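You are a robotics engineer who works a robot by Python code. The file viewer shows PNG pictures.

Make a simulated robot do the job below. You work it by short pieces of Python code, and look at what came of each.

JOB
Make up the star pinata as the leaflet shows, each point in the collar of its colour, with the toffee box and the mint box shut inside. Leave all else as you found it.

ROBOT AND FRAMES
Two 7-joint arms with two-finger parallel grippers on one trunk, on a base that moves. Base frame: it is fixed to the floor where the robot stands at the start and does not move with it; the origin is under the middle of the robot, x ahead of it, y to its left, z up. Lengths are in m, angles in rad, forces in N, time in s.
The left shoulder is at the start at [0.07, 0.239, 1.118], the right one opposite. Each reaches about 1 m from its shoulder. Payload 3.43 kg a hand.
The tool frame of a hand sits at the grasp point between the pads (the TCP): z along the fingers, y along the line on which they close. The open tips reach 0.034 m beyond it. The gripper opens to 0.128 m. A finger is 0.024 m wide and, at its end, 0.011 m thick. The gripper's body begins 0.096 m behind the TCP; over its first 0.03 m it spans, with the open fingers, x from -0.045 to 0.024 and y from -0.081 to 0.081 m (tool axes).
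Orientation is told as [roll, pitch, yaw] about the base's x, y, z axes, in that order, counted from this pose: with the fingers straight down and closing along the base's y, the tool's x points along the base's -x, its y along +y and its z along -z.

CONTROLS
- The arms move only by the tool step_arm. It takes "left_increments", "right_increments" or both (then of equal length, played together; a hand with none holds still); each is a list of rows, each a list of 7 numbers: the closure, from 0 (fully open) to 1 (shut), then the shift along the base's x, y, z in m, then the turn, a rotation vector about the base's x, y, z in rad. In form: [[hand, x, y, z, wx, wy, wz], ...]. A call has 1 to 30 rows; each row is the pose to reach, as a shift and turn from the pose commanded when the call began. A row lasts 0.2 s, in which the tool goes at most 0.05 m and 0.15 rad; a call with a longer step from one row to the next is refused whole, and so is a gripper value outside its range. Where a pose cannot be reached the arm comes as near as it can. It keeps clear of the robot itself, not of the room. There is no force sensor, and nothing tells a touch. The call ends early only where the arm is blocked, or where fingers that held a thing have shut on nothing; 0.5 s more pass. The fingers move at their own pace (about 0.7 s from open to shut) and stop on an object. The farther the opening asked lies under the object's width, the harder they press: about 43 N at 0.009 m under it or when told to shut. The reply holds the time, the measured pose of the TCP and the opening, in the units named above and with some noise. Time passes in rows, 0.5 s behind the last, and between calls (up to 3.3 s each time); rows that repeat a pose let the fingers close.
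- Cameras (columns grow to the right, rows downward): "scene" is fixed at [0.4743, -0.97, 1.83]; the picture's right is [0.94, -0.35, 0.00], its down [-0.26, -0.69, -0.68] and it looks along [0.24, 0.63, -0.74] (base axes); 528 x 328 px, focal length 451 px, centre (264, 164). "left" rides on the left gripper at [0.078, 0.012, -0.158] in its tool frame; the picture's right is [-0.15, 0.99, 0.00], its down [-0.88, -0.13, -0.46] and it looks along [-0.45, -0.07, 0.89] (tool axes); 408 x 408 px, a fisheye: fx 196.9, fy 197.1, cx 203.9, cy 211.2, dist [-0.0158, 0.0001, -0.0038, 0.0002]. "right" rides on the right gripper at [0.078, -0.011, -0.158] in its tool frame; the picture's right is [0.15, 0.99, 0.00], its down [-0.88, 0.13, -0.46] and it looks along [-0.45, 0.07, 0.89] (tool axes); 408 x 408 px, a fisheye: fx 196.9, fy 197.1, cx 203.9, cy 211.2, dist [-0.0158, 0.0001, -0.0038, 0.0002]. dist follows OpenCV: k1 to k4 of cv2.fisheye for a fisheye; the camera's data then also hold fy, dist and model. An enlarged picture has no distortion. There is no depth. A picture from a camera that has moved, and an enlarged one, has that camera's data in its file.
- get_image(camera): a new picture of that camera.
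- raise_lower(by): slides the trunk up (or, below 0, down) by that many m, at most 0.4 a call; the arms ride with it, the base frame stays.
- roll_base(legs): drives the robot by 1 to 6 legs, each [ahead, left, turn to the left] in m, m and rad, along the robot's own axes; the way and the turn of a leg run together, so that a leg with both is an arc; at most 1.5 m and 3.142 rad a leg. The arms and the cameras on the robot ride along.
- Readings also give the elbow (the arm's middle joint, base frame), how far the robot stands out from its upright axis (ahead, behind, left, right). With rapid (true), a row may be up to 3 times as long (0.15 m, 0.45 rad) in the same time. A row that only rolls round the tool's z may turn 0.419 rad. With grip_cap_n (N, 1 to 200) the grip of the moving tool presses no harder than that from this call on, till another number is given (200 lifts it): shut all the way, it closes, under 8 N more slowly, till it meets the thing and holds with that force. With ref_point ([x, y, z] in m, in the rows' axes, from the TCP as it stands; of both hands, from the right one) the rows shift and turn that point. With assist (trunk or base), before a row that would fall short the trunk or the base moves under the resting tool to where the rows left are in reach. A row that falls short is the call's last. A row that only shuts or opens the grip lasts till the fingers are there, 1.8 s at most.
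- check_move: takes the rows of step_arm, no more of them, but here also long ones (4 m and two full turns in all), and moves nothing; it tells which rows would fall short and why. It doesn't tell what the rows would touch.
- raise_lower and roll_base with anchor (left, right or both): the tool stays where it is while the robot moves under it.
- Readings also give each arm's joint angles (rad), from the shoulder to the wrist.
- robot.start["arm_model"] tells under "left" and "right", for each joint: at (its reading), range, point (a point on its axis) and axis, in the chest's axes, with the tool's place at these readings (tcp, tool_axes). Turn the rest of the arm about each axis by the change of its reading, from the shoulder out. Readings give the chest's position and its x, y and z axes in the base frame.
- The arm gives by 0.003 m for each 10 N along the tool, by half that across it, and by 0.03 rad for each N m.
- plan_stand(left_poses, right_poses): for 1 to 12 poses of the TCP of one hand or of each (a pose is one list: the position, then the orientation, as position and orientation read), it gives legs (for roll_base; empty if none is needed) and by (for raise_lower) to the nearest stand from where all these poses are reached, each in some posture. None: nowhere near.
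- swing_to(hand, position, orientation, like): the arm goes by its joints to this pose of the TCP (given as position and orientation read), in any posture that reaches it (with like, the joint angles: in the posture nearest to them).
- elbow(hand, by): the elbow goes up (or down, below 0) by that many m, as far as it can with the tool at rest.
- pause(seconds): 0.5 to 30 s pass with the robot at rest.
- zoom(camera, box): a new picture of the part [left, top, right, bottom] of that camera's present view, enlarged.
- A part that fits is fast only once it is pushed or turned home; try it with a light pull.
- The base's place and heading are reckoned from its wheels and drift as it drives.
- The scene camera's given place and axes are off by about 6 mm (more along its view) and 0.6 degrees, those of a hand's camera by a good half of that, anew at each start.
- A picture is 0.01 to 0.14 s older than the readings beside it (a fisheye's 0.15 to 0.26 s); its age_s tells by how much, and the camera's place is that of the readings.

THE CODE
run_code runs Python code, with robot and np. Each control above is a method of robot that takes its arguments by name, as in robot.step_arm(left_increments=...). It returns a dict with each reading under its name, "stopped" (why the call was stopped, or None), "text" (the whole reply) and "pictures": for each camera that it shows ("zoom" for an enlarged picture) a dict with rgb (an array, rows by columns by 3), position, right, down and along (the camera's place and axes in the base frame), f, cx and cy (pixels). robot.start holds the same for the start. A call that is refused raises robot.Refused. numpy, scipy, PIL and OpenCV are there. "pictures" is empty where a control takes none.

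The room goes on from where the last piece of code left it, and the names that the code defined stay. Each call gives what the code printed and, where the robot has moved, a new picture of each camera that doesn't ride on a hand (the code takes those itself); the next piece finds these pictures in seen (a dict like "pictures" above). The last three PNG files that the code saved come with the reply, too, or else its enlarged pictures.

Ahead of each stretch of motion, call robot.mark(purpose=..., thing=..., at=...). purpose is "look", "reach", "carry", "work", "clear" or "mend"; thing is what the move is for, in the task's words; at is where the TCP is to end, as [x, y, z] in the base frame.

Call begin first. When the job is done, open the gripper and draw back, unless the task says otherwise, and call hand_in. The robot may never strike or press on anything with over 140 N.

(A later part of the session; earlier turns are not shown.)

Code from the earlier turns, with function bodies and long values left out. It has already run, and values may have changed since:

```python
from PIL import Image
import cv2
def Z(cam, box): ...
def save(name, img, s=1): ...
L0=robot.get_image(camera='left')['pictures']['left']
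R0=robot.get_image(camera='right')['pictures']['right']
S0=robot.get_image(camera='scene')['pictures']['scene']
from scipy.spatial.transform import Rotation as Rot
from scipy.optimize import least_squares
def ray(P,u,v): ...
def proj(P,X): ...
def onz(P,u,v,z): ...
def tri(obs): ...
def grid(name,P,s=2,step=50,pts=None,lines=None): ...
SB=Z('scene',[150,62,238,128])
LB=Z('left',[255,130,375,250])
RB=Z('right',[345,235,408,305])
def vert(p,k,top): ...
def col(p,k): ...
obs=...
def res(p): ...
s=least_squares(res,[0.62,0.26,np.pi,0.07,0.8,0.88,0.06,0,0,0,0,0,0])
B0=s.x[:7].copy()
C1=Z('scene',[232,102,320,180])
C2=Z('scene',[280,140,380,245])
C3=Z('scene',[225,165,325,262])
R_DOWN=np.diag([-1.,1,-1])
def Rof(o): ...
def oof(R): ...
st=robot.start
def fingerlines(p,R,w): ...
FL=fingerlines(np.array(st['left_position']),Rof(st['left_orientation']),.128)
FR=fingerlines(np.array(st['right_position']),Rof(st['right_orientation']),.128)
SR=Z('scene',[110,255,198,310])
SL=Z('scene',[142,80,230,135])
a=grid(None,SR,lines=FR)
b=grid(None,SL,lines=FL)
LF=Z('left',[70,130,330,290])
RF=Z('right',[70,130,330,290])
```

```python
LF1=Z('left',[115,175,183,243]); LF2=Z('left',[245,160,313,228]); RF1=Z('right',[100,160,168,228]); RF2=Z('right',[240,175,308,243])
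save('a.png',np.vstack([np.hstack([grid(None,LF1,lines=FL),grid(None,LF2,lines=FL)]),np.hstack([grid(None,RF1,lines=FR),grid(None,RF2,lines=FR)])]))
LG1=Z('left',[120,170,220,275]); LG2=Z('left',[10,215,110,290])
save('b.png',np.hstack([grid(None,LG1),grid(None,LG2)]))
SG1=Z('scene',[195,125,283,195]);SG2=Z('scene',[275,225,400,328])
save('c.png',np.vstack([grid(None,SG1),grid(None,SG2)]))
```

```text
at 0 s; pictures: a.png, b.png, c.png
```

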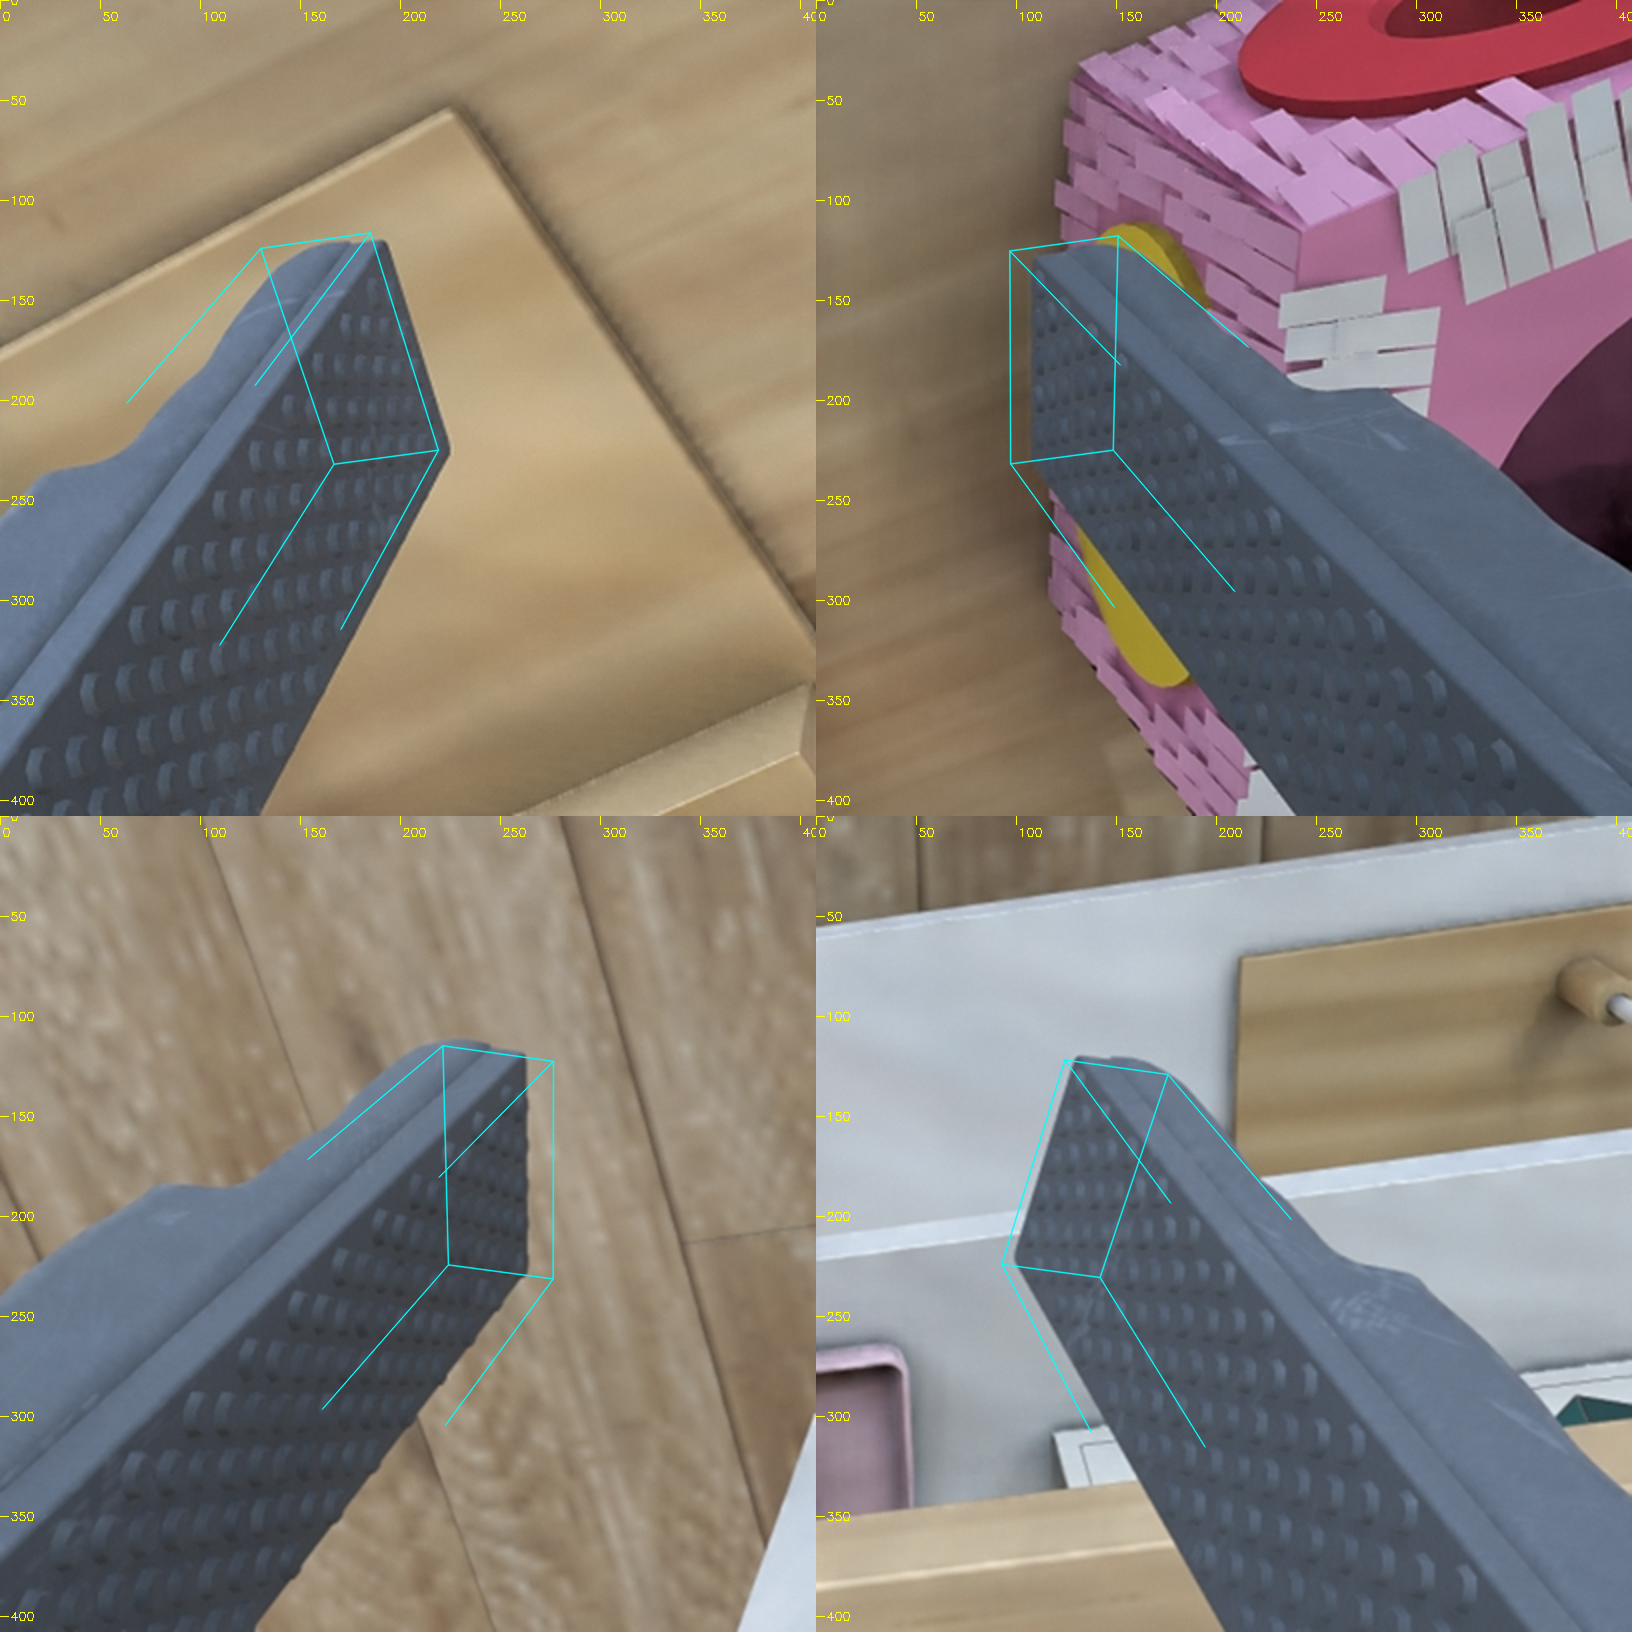

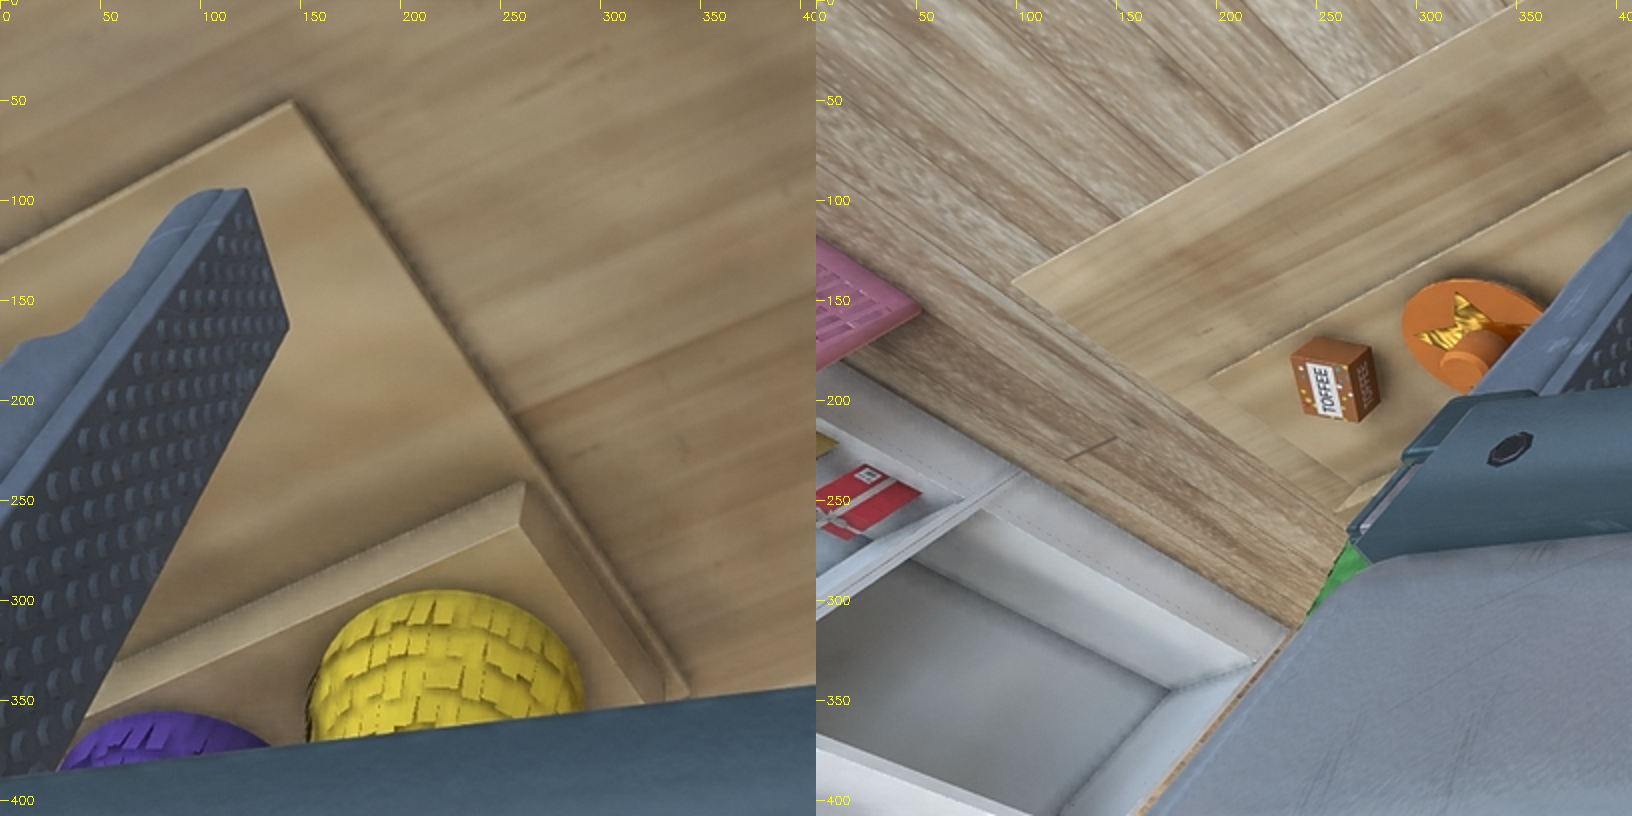

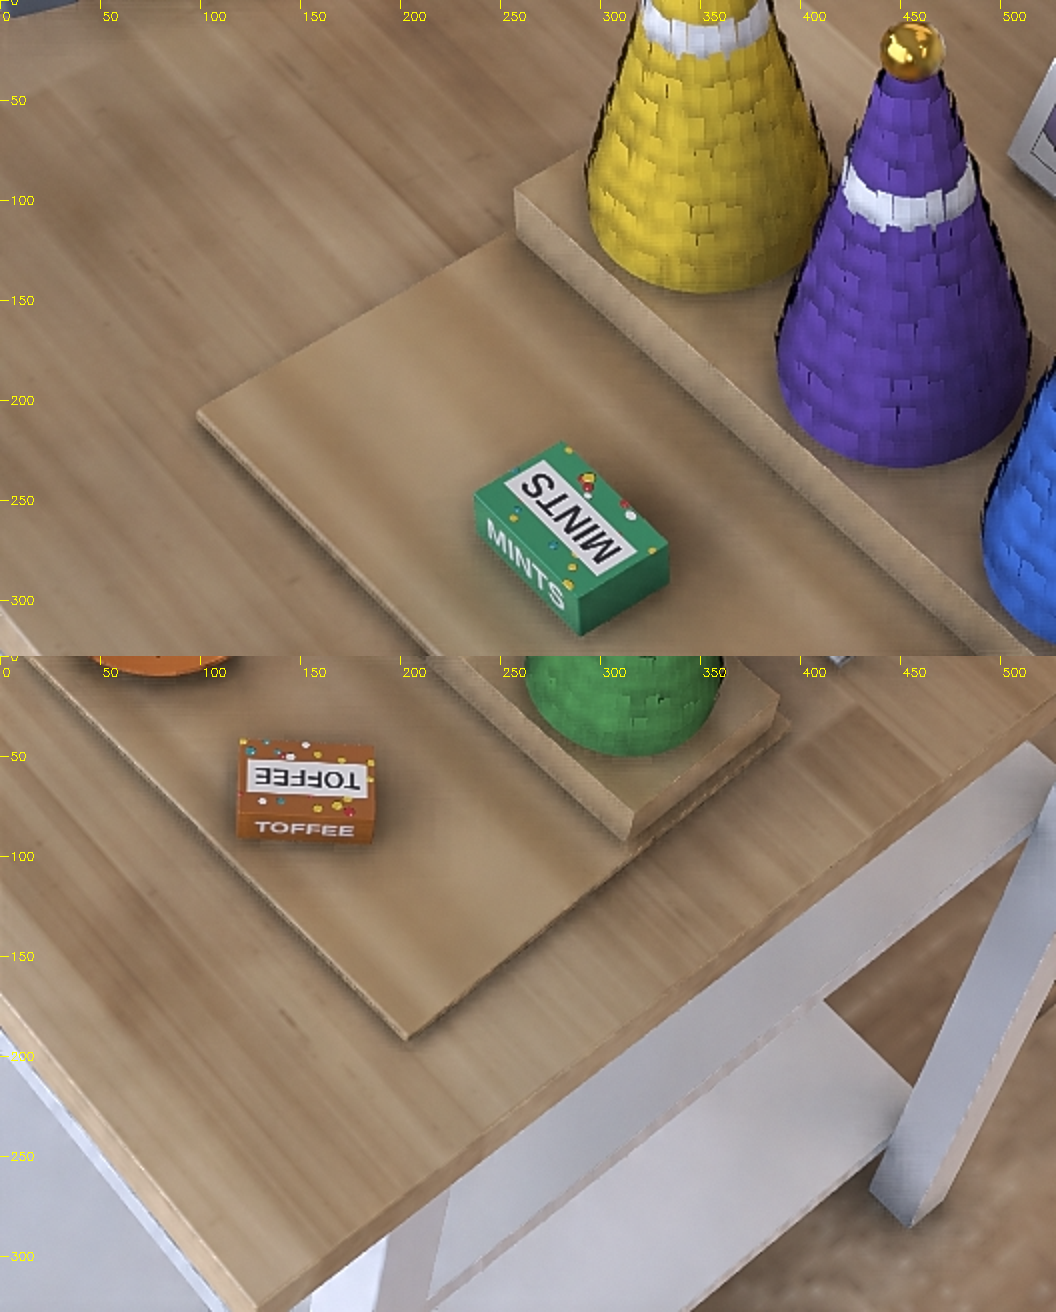

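```python
_Z=Z
def Z(cam,box):
    P=dict(robot.zoom(camera=cam,box=[int(round(b)) for b in box])['pictures']['zoom']);P['cam']=cam;return P
def G(cam):
    P=dict(robot.get_image(camera=cam)['pictures'][cam]);P['cam']=cam;return P
for P in (S0,SB,C1,C2,C3,SR,SL,SG1,SG2): P['cam']='scene'
for P in (L0,LB,LF,LF1,LF2,LG1,LG2): P['cam']='left'
for P in (R0,RB,RF,RF1,RF2): P['cam']='right'
CAL={c:np.zeros(6) for c in ('scene','left','right')}
def cor(P,cal=None):
    c=(cal or CAL)[P['cam']];Q=dict(P)
    M=np.stack([P['right'],P['down'],P['along']],1)
    Q['position']=np.array(P['position'])+M@c[:3]
    M2=M@Rot.from_rotvec(c[3:]).as_matrix()
    Q['right'],Q['down'],Q['along']=M2.T
    return Q
pL,RL=np.array(st['left_position']),Rof(st['left_orientation']);pR,RR=np.array(st['right_position']),Rof(st['right_orientation'])
tl=lambda *q:pL+RL@np.array(q); tr=lambda *q:pR+RR@np.array(q)
w=.064
known=[(LF1,tl(.012,-w,.034),193,120,2),(LF1,tl(-.012,-w,.034),225.5,227,2),(LF2,tl(.012,w,.034),108,128,2),(LF2,tl(-.012,w,.034),107.5,232,2),
(RF1,tr(.012,-w,.034),263,118,2),(RF1,tr(-.012,-w,.034),264,228,2),(RF2,tr(.012,w,.034),130,119.5,2),(RF2,tr(-.012,w,.034),98.5,221,2),
(SR,tr(.012,-.074,.034),261,285,3),(SR,tr(-.012,-.074,.034),333,261,3),(SL,tl(.012,-.074,.034),248,281,2.5),(SL,tl(-.012,-.074,.034),296,269,2.5),(SL,tl(.012,.064,.034),185,108,2.5)]
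free={'A':[(LG1,146,52),(SG1,98.5,206)],'Kt':[(LG1,259.5,262.5),(SG1,257,94.5)],'Kb':[(LG1,262,241),(SG1,258,118)],
'B':[(LG2,196,189),(SG2,203.5,189.5)],'T':[(LG2,98,141),(SG2,128,325),(RF,122,261)],
't1':[(SG2,120,41),(LG2,256,180)],'t2':[(SG2,188,44),(LG2,271,211)],'t3':[(SG2,187,79),(LG2,251,208)],'t4':[(SG2,118.5,76),(LG2,237.5,177)]}
bobs=[o for o in obs if not (o[0] is RB and o[1]=='v' and o[2]==0 and o[3]==1)]
names=list(free)
def unpack(x):
    cal={'scene':x[0:6],'left':x[6:12],'right':x[12:18]};return cal,x[18:25],dict(zip(names,x[25:].reshape(-1,3)))
def res(x):
    cal,b,pts=unpack(x);o=[]
    for P,X,u,v,sg in known:o+=list((proj(cor(P,cal),X)[0]-[u,v])/sg)
    for n in names:
        for P,u,v in free[n]:o+=list((proj(cor(P,cal),pts[n])[0]-[u,v])/1.5)
    for P,t,k,top,u,v in bobs:
        X=vert(b,k,top) if t=='v' else col(b,k);o+=list((proj(cor(P,cal),X)[0]-[u,v])/(2.5 if t=='v' else 1.2))
    o+=[(pts['T'][2]-b[4])/.001,(pts['A'][2]-pts['B'][2])/.001,(pts['A'][2]-pts['Kb'][2])/.001]
    o+=list(x[0:6]/[.006,.006,.012,.01,.01,.01])+list(x[6:12]/([.0035]*3+[.006]*3))+list(x[12:18]/([.0035]*3+[.006]*3))
    return np.array(o)
x0=np.r_[np.zeros(18),B0,np.concatenate([tri(free[n])[0] for n in names])]
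s=least_squares(res,x0,x_scale=.01,loss='soft_l1');cal,b,pts=unpack(s.x)
print(cal,b,np.degrees(b[2]),pts,s.fun.round(1),sep='\n')
print(np.sqrt(np.diag(np.linalg.inv(s.jac.T@s.jac)))[:25])
CAL.update(cal);B0=b.copy()
```

```text
{'scene': array([-0.0035, -0.0005,  0.0124, -0.0031, -0.0097, -0.0005]), 'left': array([-0.0017, -0.0006,  0.0009, -0.0005, -0.0003, -0.0012]), 'right': array([ 0.0003, -0.0005,  0.0057, -0.0028,  0.0015,  0.    ])}
[0.6615 0.2795 3.4266 0.0924 0.7796 0.8786 0.0764]
196.3278131674993
{'A': array([ 0.6158, -0.0207,  0.7841]), 'Kt': array([0.7397, 0.0176, 0.8079]), 'Kb': array([0.7397, 0.0171, 0.785 ]), 'B': array([ 0.7829, -0.4994,  0.7839]), 'T': array([ 0.686 , -0.5769,  0.7793]), 't1': array([ 0.7657, -0.3665,  0.8123]), 't2': array([ 0.82  , -0.3849,  0.8055]), 't3': array([ 0.8077, -0.4127,  0.8016]), 't4': array([ 0.7542, -0.3929,  0.8054])}
[-0.  -0.9  0.5  0.1 -0.5 -0.2 -0.3  1.2  0.4 -0.8  0.2  0.3 -0.  -0.5 -0.7  1.2  0.4  0.1  0.1  0.3 -0.5 -0.9 -0.2 -0.9 -0.3 -0.4 -0.3 -0.   0.
 -0.5 -0.1 -0.2  0.1 -0.2  0.3 -0.8  0.8  0.3 -0.2  0.7 -0.2 -0.  -0.1 -0.2 -0.1 -0.2 -0.6  0.8 -0.6  0.5  0.4  3.7 -0.2  0.2  0.2  0.6  0.4 -0.4
 -0.4 -1.7 -0.2  0.1  0.1  0.3 -0.1 -0.7 -1.9  0.3 -0.5  0.4 -0.2 -0.5  0.6  0.5  0.5  0.9  0.9 -0.4  0.5  0.2  0.2 -0.1 -0.1 -0.   0.6  0.1 -0.7
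  0.6 -0.   0.5  0.4 -0.4 -0.5 -0.1  0.2  0.3  0.3 -0.1 -0.2 -0.3 -0.3  0.3 -0.8 -0.6 -0.1  1.  -0.3 -1.  -0.1 -0.5 -0.2  0.3 -0.1 -0.  -0.2  0.1
 -0.1  1.6 -0.5  0.3  0. ]
[0.0042 0.0044 0.0039 0.0034 0.0033 0.0036 0.0008 0.001  0.0007 0.0044 0.0033 0.0024 0.0006 0.0011 0.0007 0.005  0.0024 0.0025 0.0011 0.0019 0.0077
 0.0009 0.0022 0.002  0.0009]
at 0 s; pictures: none, as the robot has not moved
```

```python
ZT=0.78;ZB=0.785;ZK=0.808
def circ(c,n,r,N=48):
    n=np.array(n,float);n/=np.linalg.norm(n);a=np.cross(n,[0,0,1.]) if abs(n[2])<.9 else np.cross(n,[1.,0,0]);a/=np.linalg.norm(a);b=np.cross(n,a)
    t=np.linspace(0,2*np.pi,N+1);return np.array(c)+r*(np.outer(np.cos(t),a)+np.outer(np.sin(t),b))
# cone: left extreme,right extreme,bottom extreme, ball centre, ball radius px
cobs={'yellow':(C1,134,245,229,186.5,43.5,13.5),'purple':(C1,219.5,334,306.5,281,119,14.3),'blue':(C2,131,220,172,183.5,30.5,11.2),'red':(C2,205.5,298.5,240,267,97,11.8),'green':(C2,286,384,315,357.5,170,12.5)}
CON={}
for n,(P,l,r_,bt,bu,bv,br) in cobs.items():
    Q=cor(P)
    def f(p):
        q=proj(Q,circ([p[0],p[1],ZK],[0,0,1],p[2],200));bb=proj(Q,[p[0],p[1],ZK+p[3]])[0]
        return [q[:,0].min()-l,q[:,0].max()-r_,q[:,1].max()-bt,bb[0]-bu,bb[1]-bv]
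    s=least_squares(f,[.8,-.1,.04,.14]);X=np.array([s.x[0],s.x[1],ZK+s.x[3]])
    print(n,s.x,s.fun.round(1),'ball r',br/Q['f']*((X-Q['position'])@Q['along']));CON[n]=s.x
Q=cor(S0)
for n,uv in dict(nl=(76,59),nr=(296,328),fr=(467,197),fl=(214,9),balloon=(201,37),leafL=(290,145),leafR=(386,226),leafback=(431,193)).items(): print(n,onz(Q,*uv,ZT))
# top view
def topview(P,z,x0=.35,x1=1.25,y0=-.65,y1=.8,s=900):
    xs=np.arange(x1,x0,-1/s);ys=np.arange(y1,y0,-1/s);X,Y=np.meshgrid(xs,ys,indexing='ij')
    q=proj(cor(P),np.stack([X.ravel(),Y.ravel(),np.full(X.size,z)],1)).reshape(*X.shape,2).astype(np.float32)-.5
    im=cv2.remap(P['rgb'].astype(np.uint8),q[...,0],q[...,1],cv2.INTER_CUBIC)
    for x in np.arange(np.ceil(x0*10)/10,x1,.1):
        v=int((x1-x)*s);cv2.line(im,(0,v),(im.shape[1],v),(0,255,255),1);cv2.putText(im,'%.1f'%x,(2,v-2),0,.5,(255,255,0),1)
    for y in np.arange(np.ceil(y0*10)/10,y1,.1):
        u=int((y1-y)*s);cv2.line(im,(u,0),(u,im.shape[0]),(0,255,255),1);cv2.putText(im,'%.1f'%y,(u+2,12),0,.5,(255,255,0),1)
    return im
save('a.png',topview(S0,ZT))
def bodylines(b,ro=.038,ri=.016,rh=.04):
    L=[np.array([vert(b,k,t) for k in range(6)]) for t in (0,1)]+[np.array([vert(b,k,0),vert(b,k,1)]) for k in range(5)]
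    for k in range(5):
        a=b[2]+np.radians(72*k);n=[np.cos(a),np.sin(a),0]
        L+=[circ(col(b,k),n,ro),circ(col(b,k),n,ri)]
    L.append(circ([b[0],b[1],b[5]],[0,0,1],rh));return L
save('b.png',grid(None,cor(SB),lines=bodylines(B0)));save('c.png',grid(None,cor(LB),s=3,lines=bodylines(B0)))
```

```text
yellow [ 0.7986 -0.0131  0.0417  0.1435] [ 0.1  0.1 -0.  -0.2  0. ] ball r 0.009387586301530033
purple [ 0.832  -0.1069  0.0414  0.1431] [ 0.2  0.2  0.  -0.3 -0. ] ball r 0.009554845352096513
blue [ 0.8654 -0.201   0.0417  0.143 ] [-0.4 -0.3 -0.1  0.7  0.1] ball r 0.009660238512259849
red [ 0.8993 -0.2952  0.0417  0.1423] [-0.5 -0.4 -0.1  0.8  0.1] ball r 0.009745440586260664
green [ 0.9326 -0.3899  0.042   0.1419] [-0.9 -0.6 -0.4  1.4  0.3] ball r 0.009860680830234265
nl [0.2925 0.7362 0.78  ]
nr [ 0.6876 -0.5803  0.78  ]
fr [ 1.3088 -0.3964  0.78  ]
fl [0.9187 0.9198 0.78  ]
balloon [0.8023 0.7133 0.78  ]
leafL [ 0.907  -0.0152  0.78  ]
leafR [ 1.0345 -0.4025  0.78  ]
leafback [ 1.2192 -0.3467  0.78  ]
at 0 s; pictures: a.png, b.png, c.png
```

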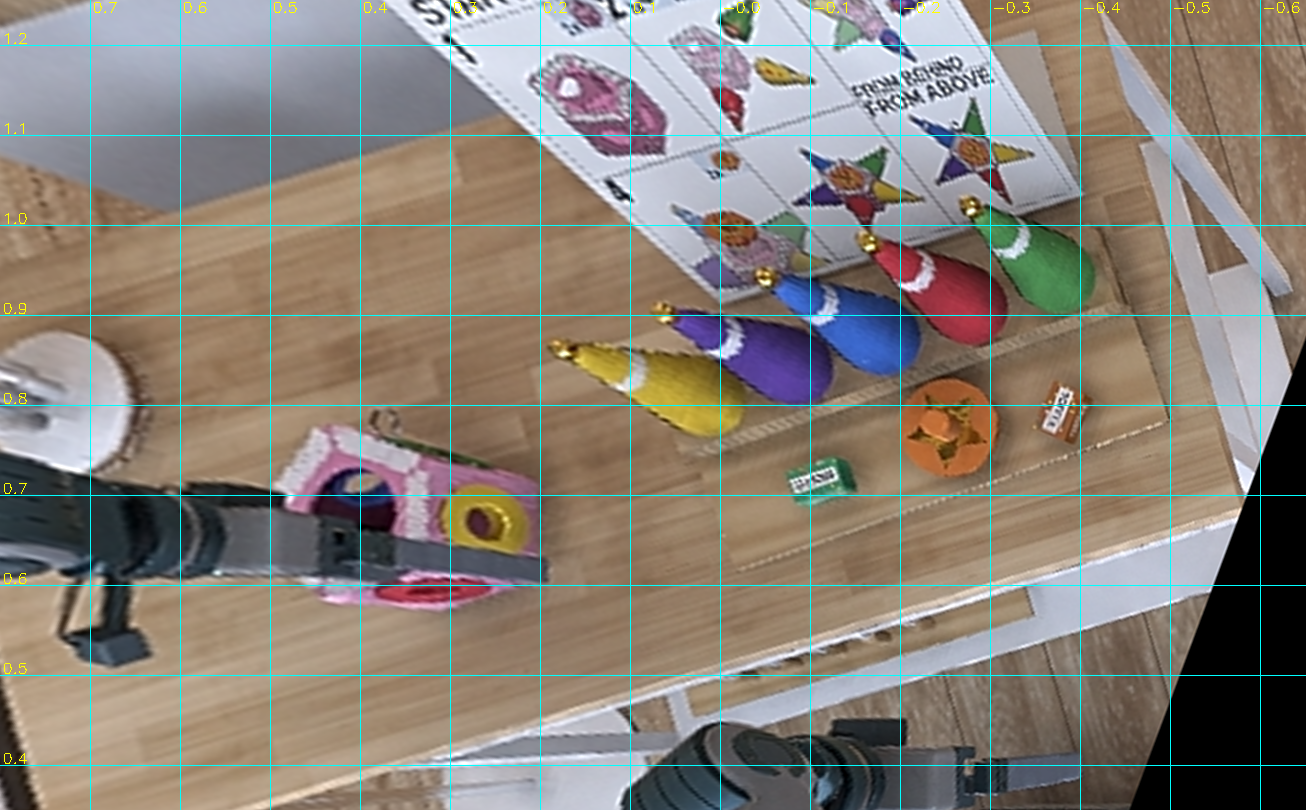

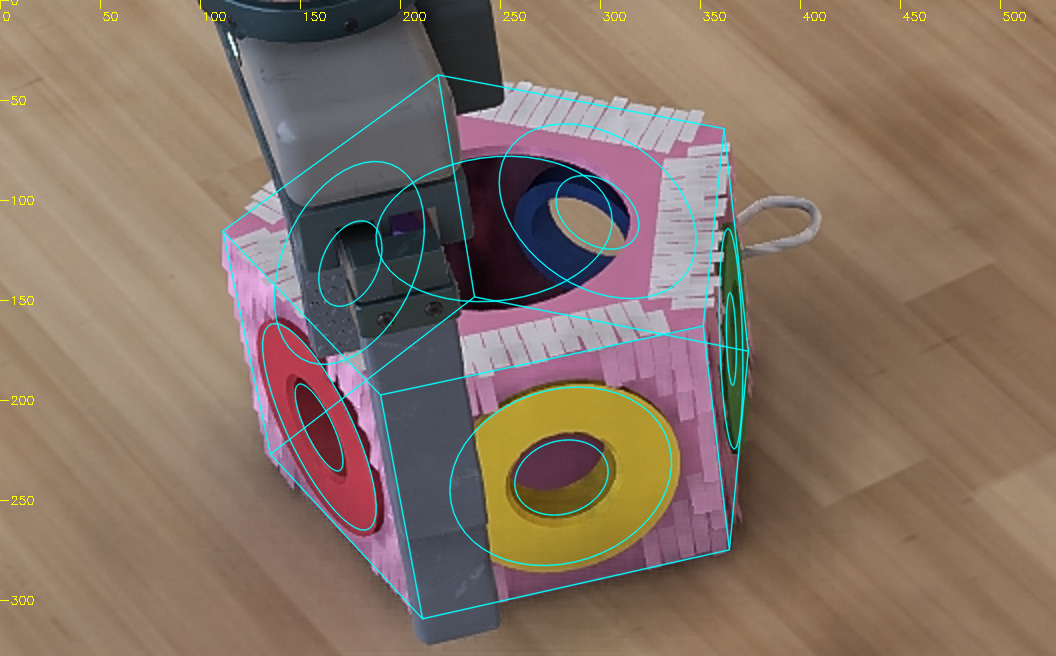

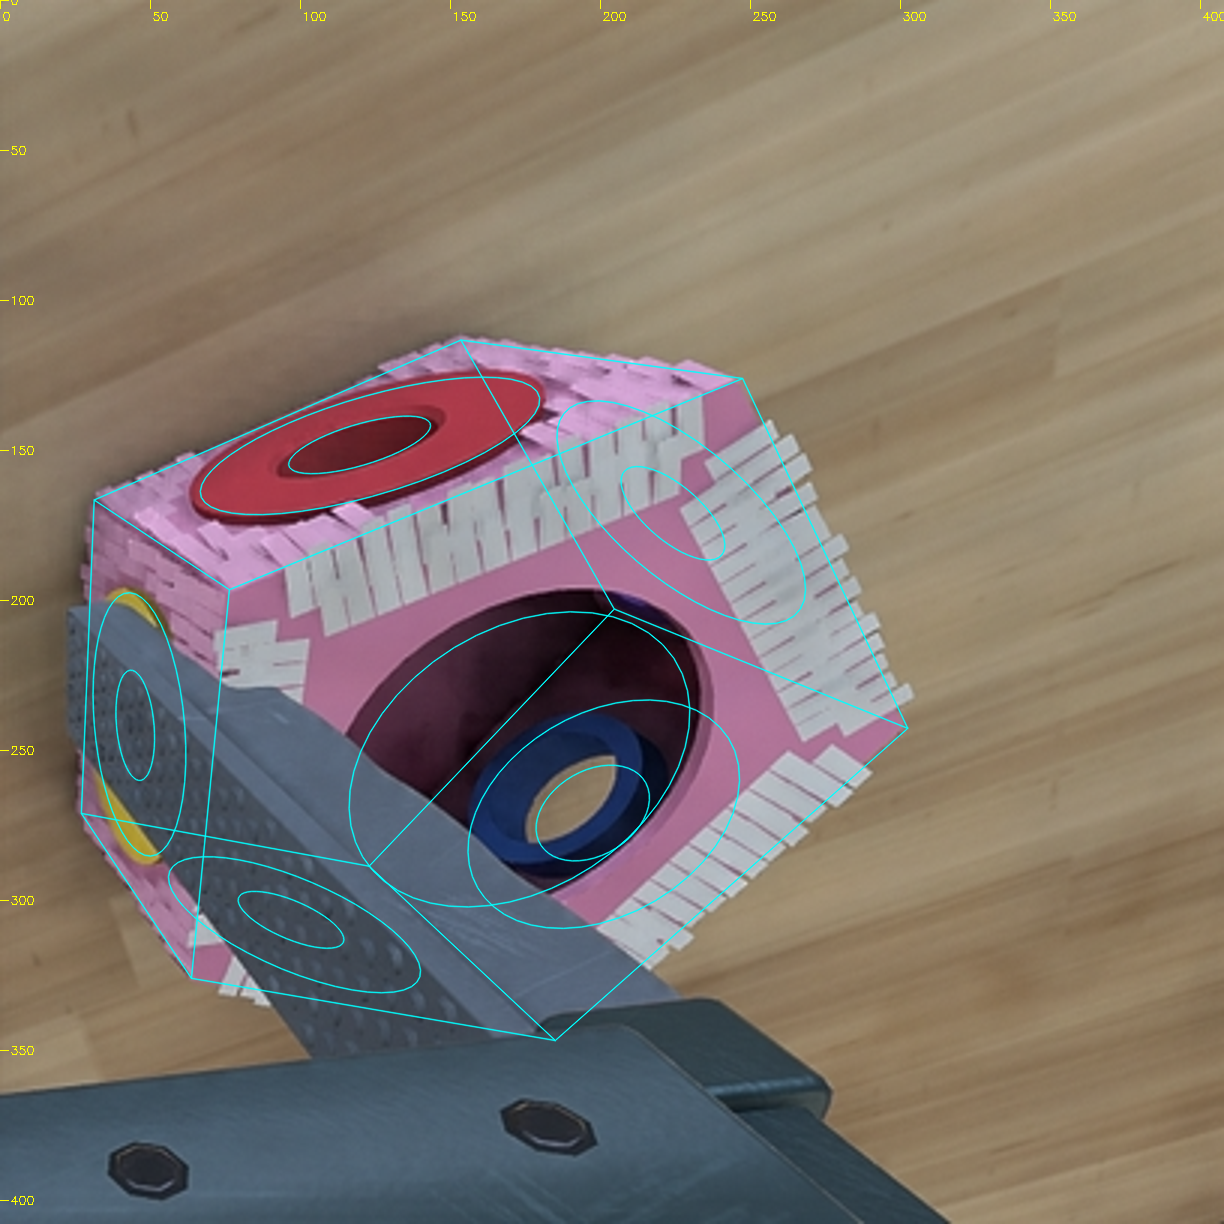

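```python
AM=robot.start['arm_model']
CH=np.array(st['chest position']);CA=np.array(st['chest axes']).T
def fk(side,q,ch=None):
    m=AM[side];R=np.eye(3);t=np.zeros(3);P=[]
    for i in range(7):
        a=np.array(m['axis'][i]);a/=np.linalg.norm(a);p=np.array(m['point'][i])
        P.append(R@p+t)
        Ri=Rot.from_rotvec(a*(q[i]-m['at'][i])).as_matrix()
        t=R@(p-Ri@p)+t;R=R@Ri
    ch=CH if ch is None else ch
    return ch+CA@(R@np.array(m['tcp'])+t),CA@R@np.array(m['tool_axes']).T,ch+np.array(P)@CA.T
def ik(side,p,R,q0,ch=None,wq=.01):
    rg=np.array(AM[side]['range']);q0=np.clip(q0,rg[:,0]+.011,rg[:,1]-.011)
    def f(q):
        a,b,_=fk(side,q,ch);return np.r_[(a-p)*3,Rot.from_matrix(b@R.T).as_rotvec(),wq*(q-q0)]
    s=least_squares(f,q0,bounds=(rg[:,0]+.01,rg[:,1]-.01));return s.x,np.linalg.norm(s.fun[:6])
for side in ('left','right'):
    q=np.array(AM[side]['at']);a,b,P=fk(side,q);print(a,P[3])
    for e in (.04,.2,.4,.6,.8,1.0):
        q[3]=e;a,b,P=fk(side,q);print(e,np.linalg.norm(P[5]-P[1]).round(3),end='; ')
def Rtool(psi,elev,camtop):
    # fingers point along azimuth psi, elev below the horizontal
    psi=np.radians(psi);e=np.radians(elev);h=np.array([np.cos(psi),np.sin(psi),0]);u=np.array([0,0,1.])
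    z=h*np.cos(e)-u*np.sin(e);x=(h*np.sin(e)+u*np.cos(e))*(1 if camtop else -1)
    return np.stack([x,np.cross(z,x),z],1)
print(Rtool(0,90,False))
# boxes, lid
Q=cor(SG1)
for h in (.018,.02,.022):
    m=np.array([onz(Q,*uv,ZB+h) for uv in [(237,246),(281,220),(334,271),(290,298)]]);print(h,m.mean(0),np.linalg.norm(m-np.roll(m,1,0),axis=1),proj(Q,m[3]-[0,0,h]))
Q=cor(C3)
for h in (.018,.02,.022):
    t=np.array([onz(Q,*uv,ZB+h) for uv in [(322,247),(394,249.5),(394.5,287),(320.5,284)]]);print(h,t.mean(0),np.linalg.norm(t-np.roll(t,1,0),axis=1),proj(Q,t[3]-[0,0,h]))
LD=Z('scene',[240,185,328,240]);grid('a.png',LD,s=3,step=25)
grid('b.png',Z('scene',[100,0,260,100]));grid('c.png',Z('right',[380,250,408,330]))
```

```text
[0.5908 0.0878 0.9795] [0.4653 0.3991 1.1728]
0.04 0.766; 0.2 0.768; 0.4 0.763; 0.6 0.751; 0.8 0.731; 1.0 0.704; [ 0.4115 -0.43    1.0104] [ 0.1383 -0.6214  1.3038]
0.04 0.766; 0.2 0.768; 0.4 0.763; 0.6 0.751; 0.8 0.731; 1.0 0.704; [[-1. -0.  0.]
 [-0.  1.  0.]
 [-0.  0. -1.]]
0.018 [ 0.7122 -0.1233  0.803 ] [0.0554 0.035  0.0554 0.0348] [[291.0078 316.0599]]
0.02 [ 0.7117 -0.125   0.805 ] [0.0553 0.035  0.0553 0.0347] [[291.1315 318.0951]]
0.022 [ 0.7112 -0.1266  0.807 ] [0.0552 0.0349 0.0551 0.0346] [[291.2554 320.1338]]
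0.018 [ 0.7878 -0.3874  0.803 ] [0.0338 0.0565 0.0341 0.057 ] [[319.5435 296.3045]]
0.02 [ 0.7872 -0.3885  0.805 ] [0.0337 0.0564 0.034  0.0569] [[319.444  297.6873]]
0.022 [ 0.7866 -0.3896  0.807 ] [0.0336 0.0563 0.0339 0.0568] [[319.3444 299.0721]]
at 0 s; pictures: a.png, b.png, c.png
```

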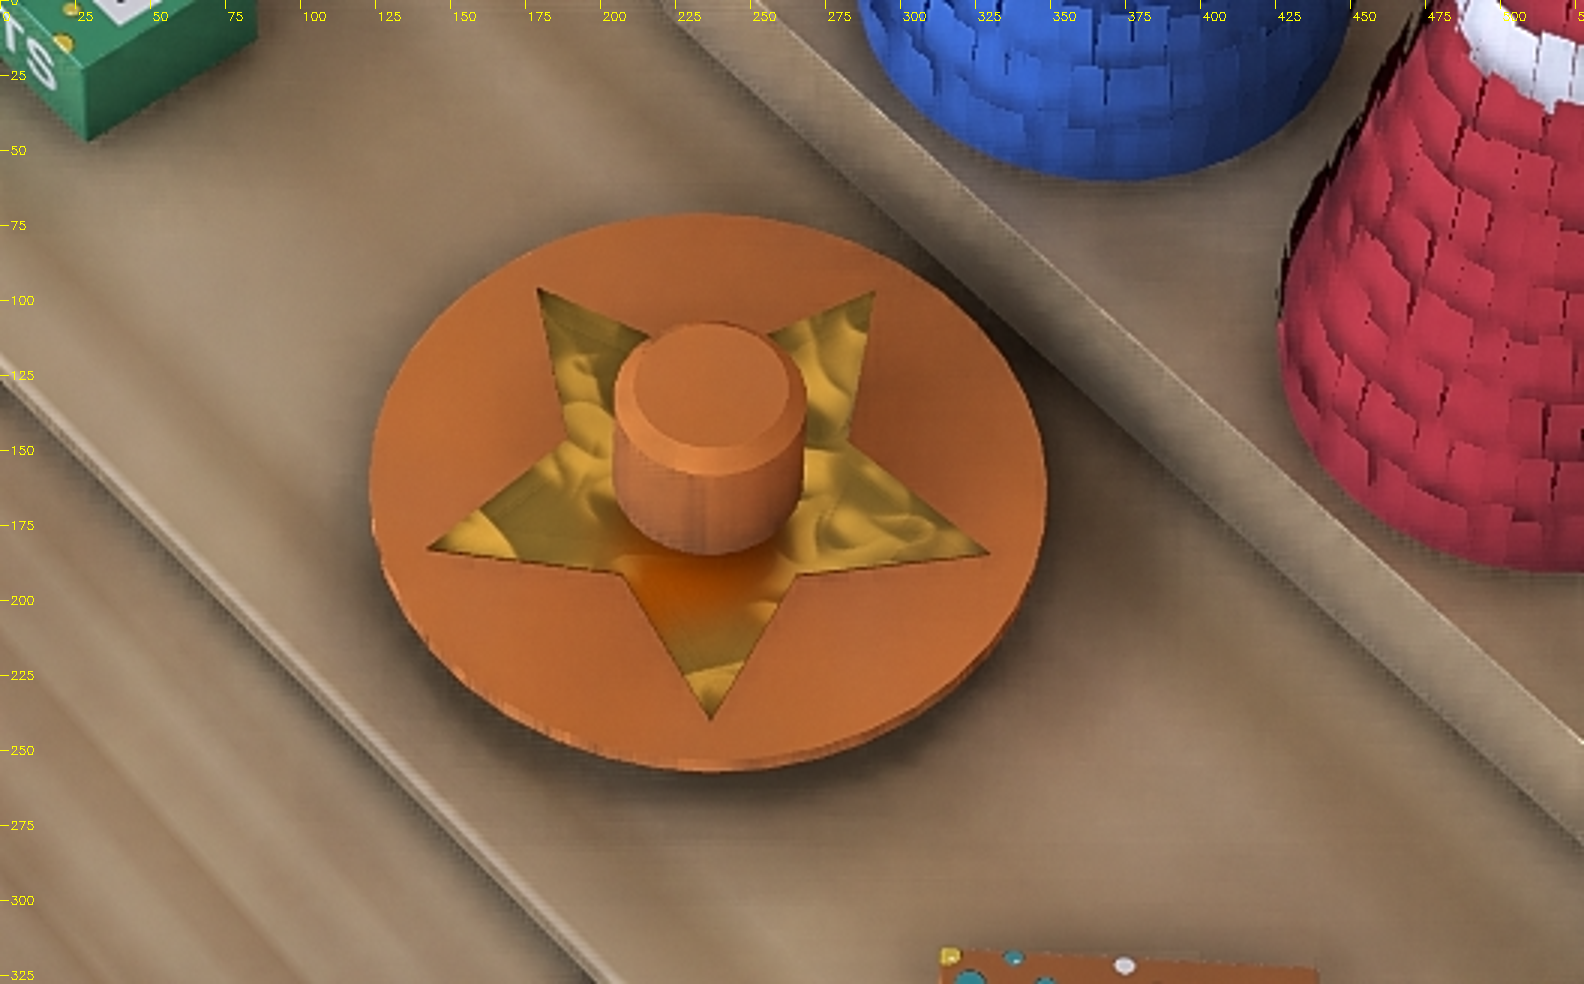

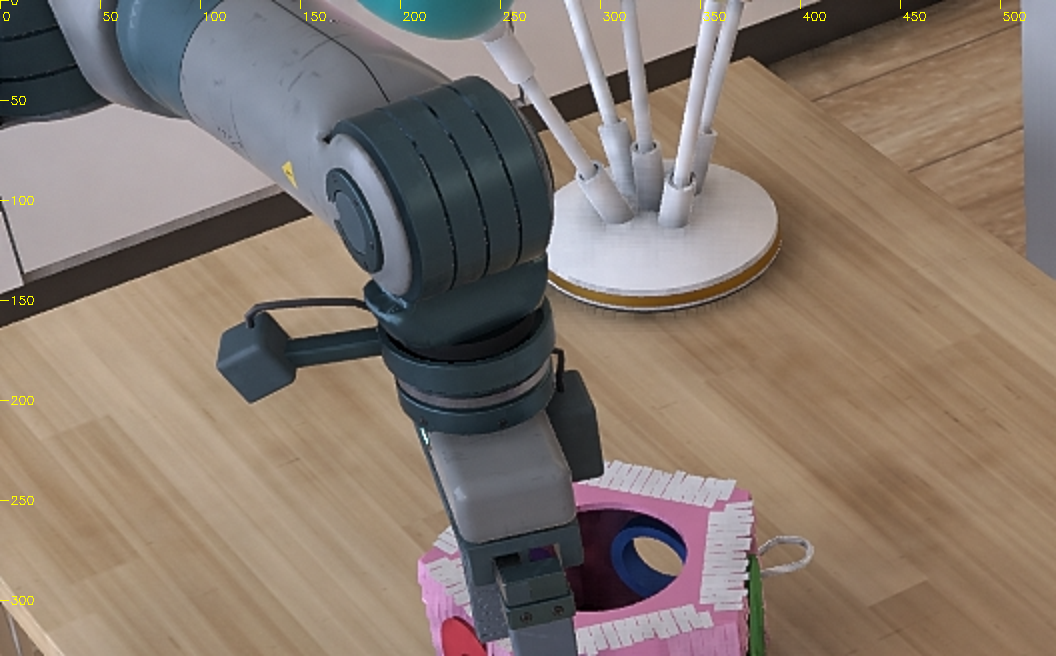

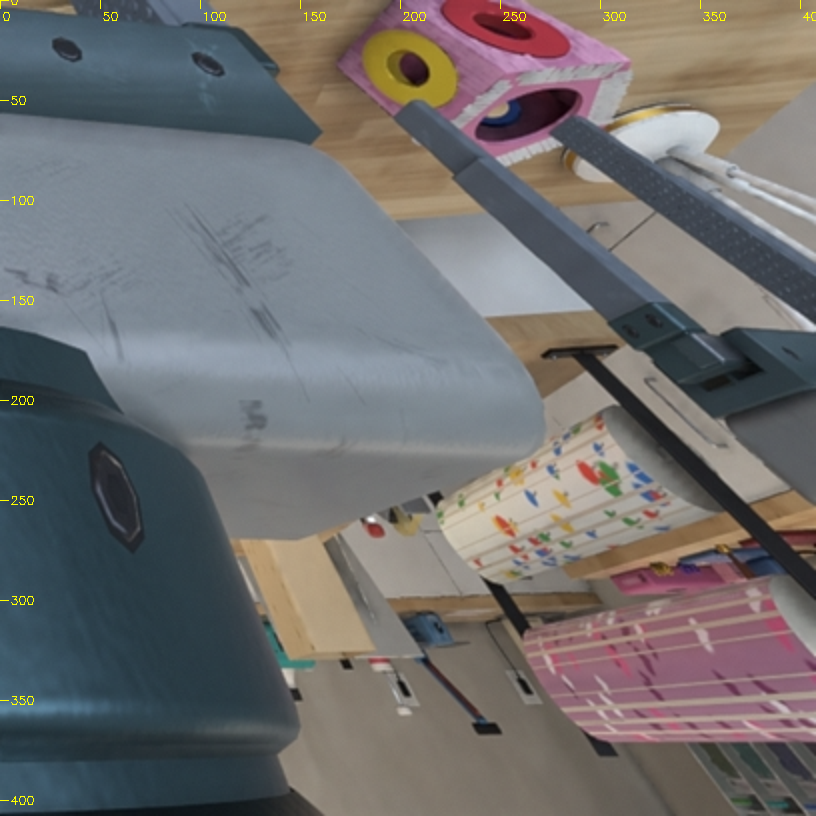

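```python
def onplane(P,u,v,p0,n):
    o,d=ray(P,u,v);return o+d*((p0-o)@n)/(d@n)
for P,uv in [(LF2,(150,124)),(LF2,(195,155)),(LF2,(235,188)),(LF2,(283,195)),(LF2,(340,234)),(LF2,(408,285)),(LB,(228,334))]:
    print(RL.T@(onplane(cor(P),*uv,tl(.012,0,0),RL[:,0])-pL))
def Ryaw(deg): return Rot.from_euler('z',deg,degrees=True).as_matrix()@R_DOWN
CMD={'left':[pL.copy(),R_DOWN.copy(),0.0],'right':[pR.copy(),R_DOWN.copy(),0.0]}
LAST=dict(st)
def gw(w): return float(np.clip(1-w/.128,0,1))
from scipy.ndimage import gaussian_filter1d
def path(side,wps,v=.04,wv=.13,blend=.03,n=None,start=None):
    """wps: list of (pos,R,closure); None keeps. Returns rounded, eased list of poses."""
    K=[list(start or CMD[side])]
    for p,R,g in wps: K.append([K[-1][0] if p is None else np.array(p,float),K[-1][1] if R is None else R,K[-1][2] if g is None else g])
    D=[];dt=.02
    for a,b in zip(K[:-1],K[1:]):
        rv=Rot.from_matrix(b[1]@a[1].T).as_rotvec();T=max(np.linalg.norm(b[0]-a[0])/v,np.linalg.norm(rv)/wv,.2);m=int(np.ceil(T/dt))
        for t in np.arange(m)/m: D.append(np.r_[a[0]+(b[0]-a[0])*t,(Rot.from_rotvec(rv*t)*Rot.from_matrix(a[1])).as_quat(),a[2]+(b[2]-a[2])*t])
    D.append(np.r_[K[-1][0],Rot.from_matrix(K[-1][1]).as_quat(),K[-1][2]]);D=np.array(D)
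    for i in range(1,len(D)):
        if D[i,3:7]@D[i-1,3:7]<0: D[i,3:7]*=-1
    sg=blend/v/dt/2
    if len(K)>2 and sg>1:
        pad=min(len(D)-1,int(4*sg)+1);E=np.vstack([2*D[0]-D[pad:0:-1],D,2*D[-1]-D[-2:-pad-2:-1]]);E=gaussian_filter1d(E,sg,axis=0,mode='nearest')[pad:-pad];E[0]=D[0];E[-1]=D[-1];D=E
    T=(len(D)-1)*dt;N=n or int(np.ceil(T))+2
    sp=np.ones(N)
    if N>=5: sp[[0,-1]]=.35;sp[[1,-2]]=.75
    u=np.cumsum(sp)/sp.sum()*(len(D)-1);out=[]
    for x in u:
        d=np.array([np.interp(x,np.arange(len(D)),D[:,j]) for j in range(8)]);out.append([d[:3],Rot.from_quat(d[3:7]).as_matrix(),float(np.clip(d[7],0,1))])
    return out
def rows(side,poses):
    p0,R0_,_=CMD[side];return [[float(g),*map(float,p-p0),*map(float,Rot.from_matrix(R@R0_.T).as_rotvec())] for p,R,g in poses]
def meas(side,r=None):
    r=r or LAST;return np.array(r[side+'_position']),Rof(r[side+'_orientation'])
def report(sides=('left','right')):
    for s_ in sides:
        p,R=meas(s_);print(s_,'p',p,'err mm',((p-CMD[s_][0])*1000).round(1),'rot err mrad',(Rot.from_matrix(R@CMD[s_][1].T).as_rotvec()*1000).round(0),'w',LAST[s_+'_grip_width'],'q',LAST[s_+'_joint angles'],'elbow',LAST[s_+'_elbow'])
def go(left=None,right=None,check=False,**kw):
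    global LAST
    d={k:list(v) for k,v in (('left',left),('right',right)) if v};N=max(map(len,d.values()))
    for k in d: d[k]+=[d[k][-1]]*(N-len(d[k]))
    args={k+'_increments':rows(k,v) for k,v in d.items()}
    if check:
        r=robot.check_move(**args);print(N,r['text']);return r
    r=robot.step_arm(**args,**kw);LAST={**LAST,**r}
    for k,v in d.items(): CMD[k]=[v[-1][0].copy(),v[-1][1].copy(),v[-1][2]]
    print('rows',N,'t',r['t'],'stopped',r['stopped'],'chest',r.get('chest position'))
    if r['stopped']: print(r['text'])
    report();return r
def sim(side,poses,q=None,every=3):
    q=np.array(LAST[side+'_joint angles']) if q is None else q
    for i,(p,R,g) in enumerate(poses):
        q,e=ik(side,p,R,q,ch=np.array(LAST['chest position']))
        if i%every==0 or i==len(poses)-1: print(i,p.round(3),q.round(2),round(e,4),'elb',fk(side,q,np.array(LAST['chest position']))[2][3].round(2))
    return q
hv=lambda deg:np.array([np.cos(np.radians(deg)),np.sin(np.radians(deg)),0]);UP=np.array([0,0,1.])
pl=path('left',[([B0[0],B0[1],.955],Ryaw(106),gw(.035))]);go(left=pl,check=True);sim('left',pl,every=99)
Rp=Rtool(10,45,False);Ri=Rtool(45,45,True)
def pickpos(n,R,h=.038): return np.array([CON[n][0],CON[n][1],ZK+h])-R@[.012,0,.034]
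pg=pickpos('green',Rp);BC=np.array([.632,.253,.829]);pi_=BC-hv(45)*(.0764+.038)-Ri@[.012,0,.034]
print(pg,pi_)
pr=path('right',[(pg-Rp[:,2]*.09,Rp,gw(.09)),(pg,None,None),(pg+UP*.04,None,None),(pg+UP*.08-hv(20)*.12,None,None),(pi_-hv(45)*.06+UP*.05,Ri,None),(pi_,None,None)],n=30)
go(right=pr,check=True);sim('right',pr,every=2)
```

```text
[0.012  0.0722 0.0325]
[0.012  0.0737 0.0122]
[ 0.012   0.0739 -0.0052]
[ 0.012   0.0794 -0.0106]
[ 0.012   0.0803 -0.027 ]
[ 0.012   0.0805 -0.0441]
[ 0.012   0.0799 -0.0817]
17 every row is in reach
0 [0.595 0.091 0.977] [ 1.7   0.46 -1.5   1.72 -1.44  1.68 -1.83] 0.0 elb [0.46 0.4  1.17]
16 [0.661 0.28  0.955] [ 1.7   0.73 -1.59  1.54 -1.47  1.65 -0.48] 0.0 elb [0.41 0.5  1.16]
[ 0.9172 -0.3926  0.8785] [0.5281 0.1491 0.8446]
30 right hand would fall short: row 10, 11, 12, 24, 25, 26, 27, 28, 29, 30 (row 10: joint 1, 2, 7 at its end (1 is at the shoulder); short by 0.034 m and 0.0 rad; another posture of the arm reaches the last pose; with assist the robot looks for a place from which the rows are in reach)
0 [ 0.434 -0.43   1.005] [-0.25  2.04  0.3   2.17 -1.2   1.31 -2.46] 0.0 elb [ 0.15 -0.62  1.31]
2 [ 0.533 -0.424  0.99 ] [-0.48  2.13  0.41  2.03 -1.29  1.07 -2.5 ] 0.0 elb [ 0.21 -0.6   1.32]
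4 [ 0.646 -0.417  0.973] [-0.7   2.22  0.5   1.83 -1.38  0.81 -2.54] 0.0 elb [ 0.27 -0.57  1.31]
6 [ 0.76  -0.41   0.956] [-0.93  2.32  0.6   1.59 -1.44  0.56 -2.6 ] 0.0 elb [ 0.33 -0.54  1.28]
8 [ 0.867 -0.401  0.929] [-1.14  2.49  0.59  1.25 -1.18  0.3  -2.86] 0.0004 elb [ 0.4  -0.48  1.24]
10 [ 0.911 -0.395  0.916] [-1.14  2.56  0.51  1.19 -0.98  0.24 -2.99] 0.0967 elb [ 0.41 -0.46  1.24]
12 [ 0.815 -0.428  0.954] [-0.93  2.47  0.34  1.45 -1.05  0.18 -2.91] 0.0002 elb [ 0.36 -0.5   1.3 ]
14 [ 0.765 -0.366  0.951] [-0.83  2.56  0.26  1.67 -1.57  0.18 -1.94] 0.0013 elb [ 0.36 -0.47  1.34]
16 [ 0.721 -0.292  0.942] [-0.84  2.53  0.42  1.84 -1.8   0.36 -1.31] 0.0002 elb [ 0.36 -0.47  1.34]
18 [ 0.677 -0.218  0.933] [-0.89  2.53  0.59  1.97 -1.88  0.49 -0.8 ] 0.0001 elb [ 0.37 -0.47  1.32]
20 [ 0.633 -0.143  0.924] [-0.99  2.54  0.78  2.08 -1.98  0.62 -0.27] 0.0001 elb [ 0.39 -0.46  1.3 ]
22 [ 0.589 -0.069  0.915] [-1.14  2.56  0.99  2.19 -2.11  0.76  0.26] 0.0123 elb [ 0.42 -0.45  1.26]
24 [0.546 0.005 0.907] [-1.14  2.56  1.01  2.31 -2.26  0.71  0.8 ] 0.1585 elb [ 0.42 -0.45  1.26]
26 [0.502 0.079 0.898] [-1.14  2.56  1.02  2.4  -2.42  0.68  1.33] 0.3333 elb [ 0.42 -0.45  1.26]
28 [0.517 0.138 0.857] [-1.14  2.56  0.97  2.36 -2.52  0.58  1.5 ] 0.5294 elb [ 0.42 -0.45  1.26]
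29 [0.528 0.149 0.845] [-1.14  2.56  0.95  2.34 -2.53  0.55  1.5 ] 0.575 elb [ 0.42 -0.45  1.26]
at 0 s; pictures: scene
```

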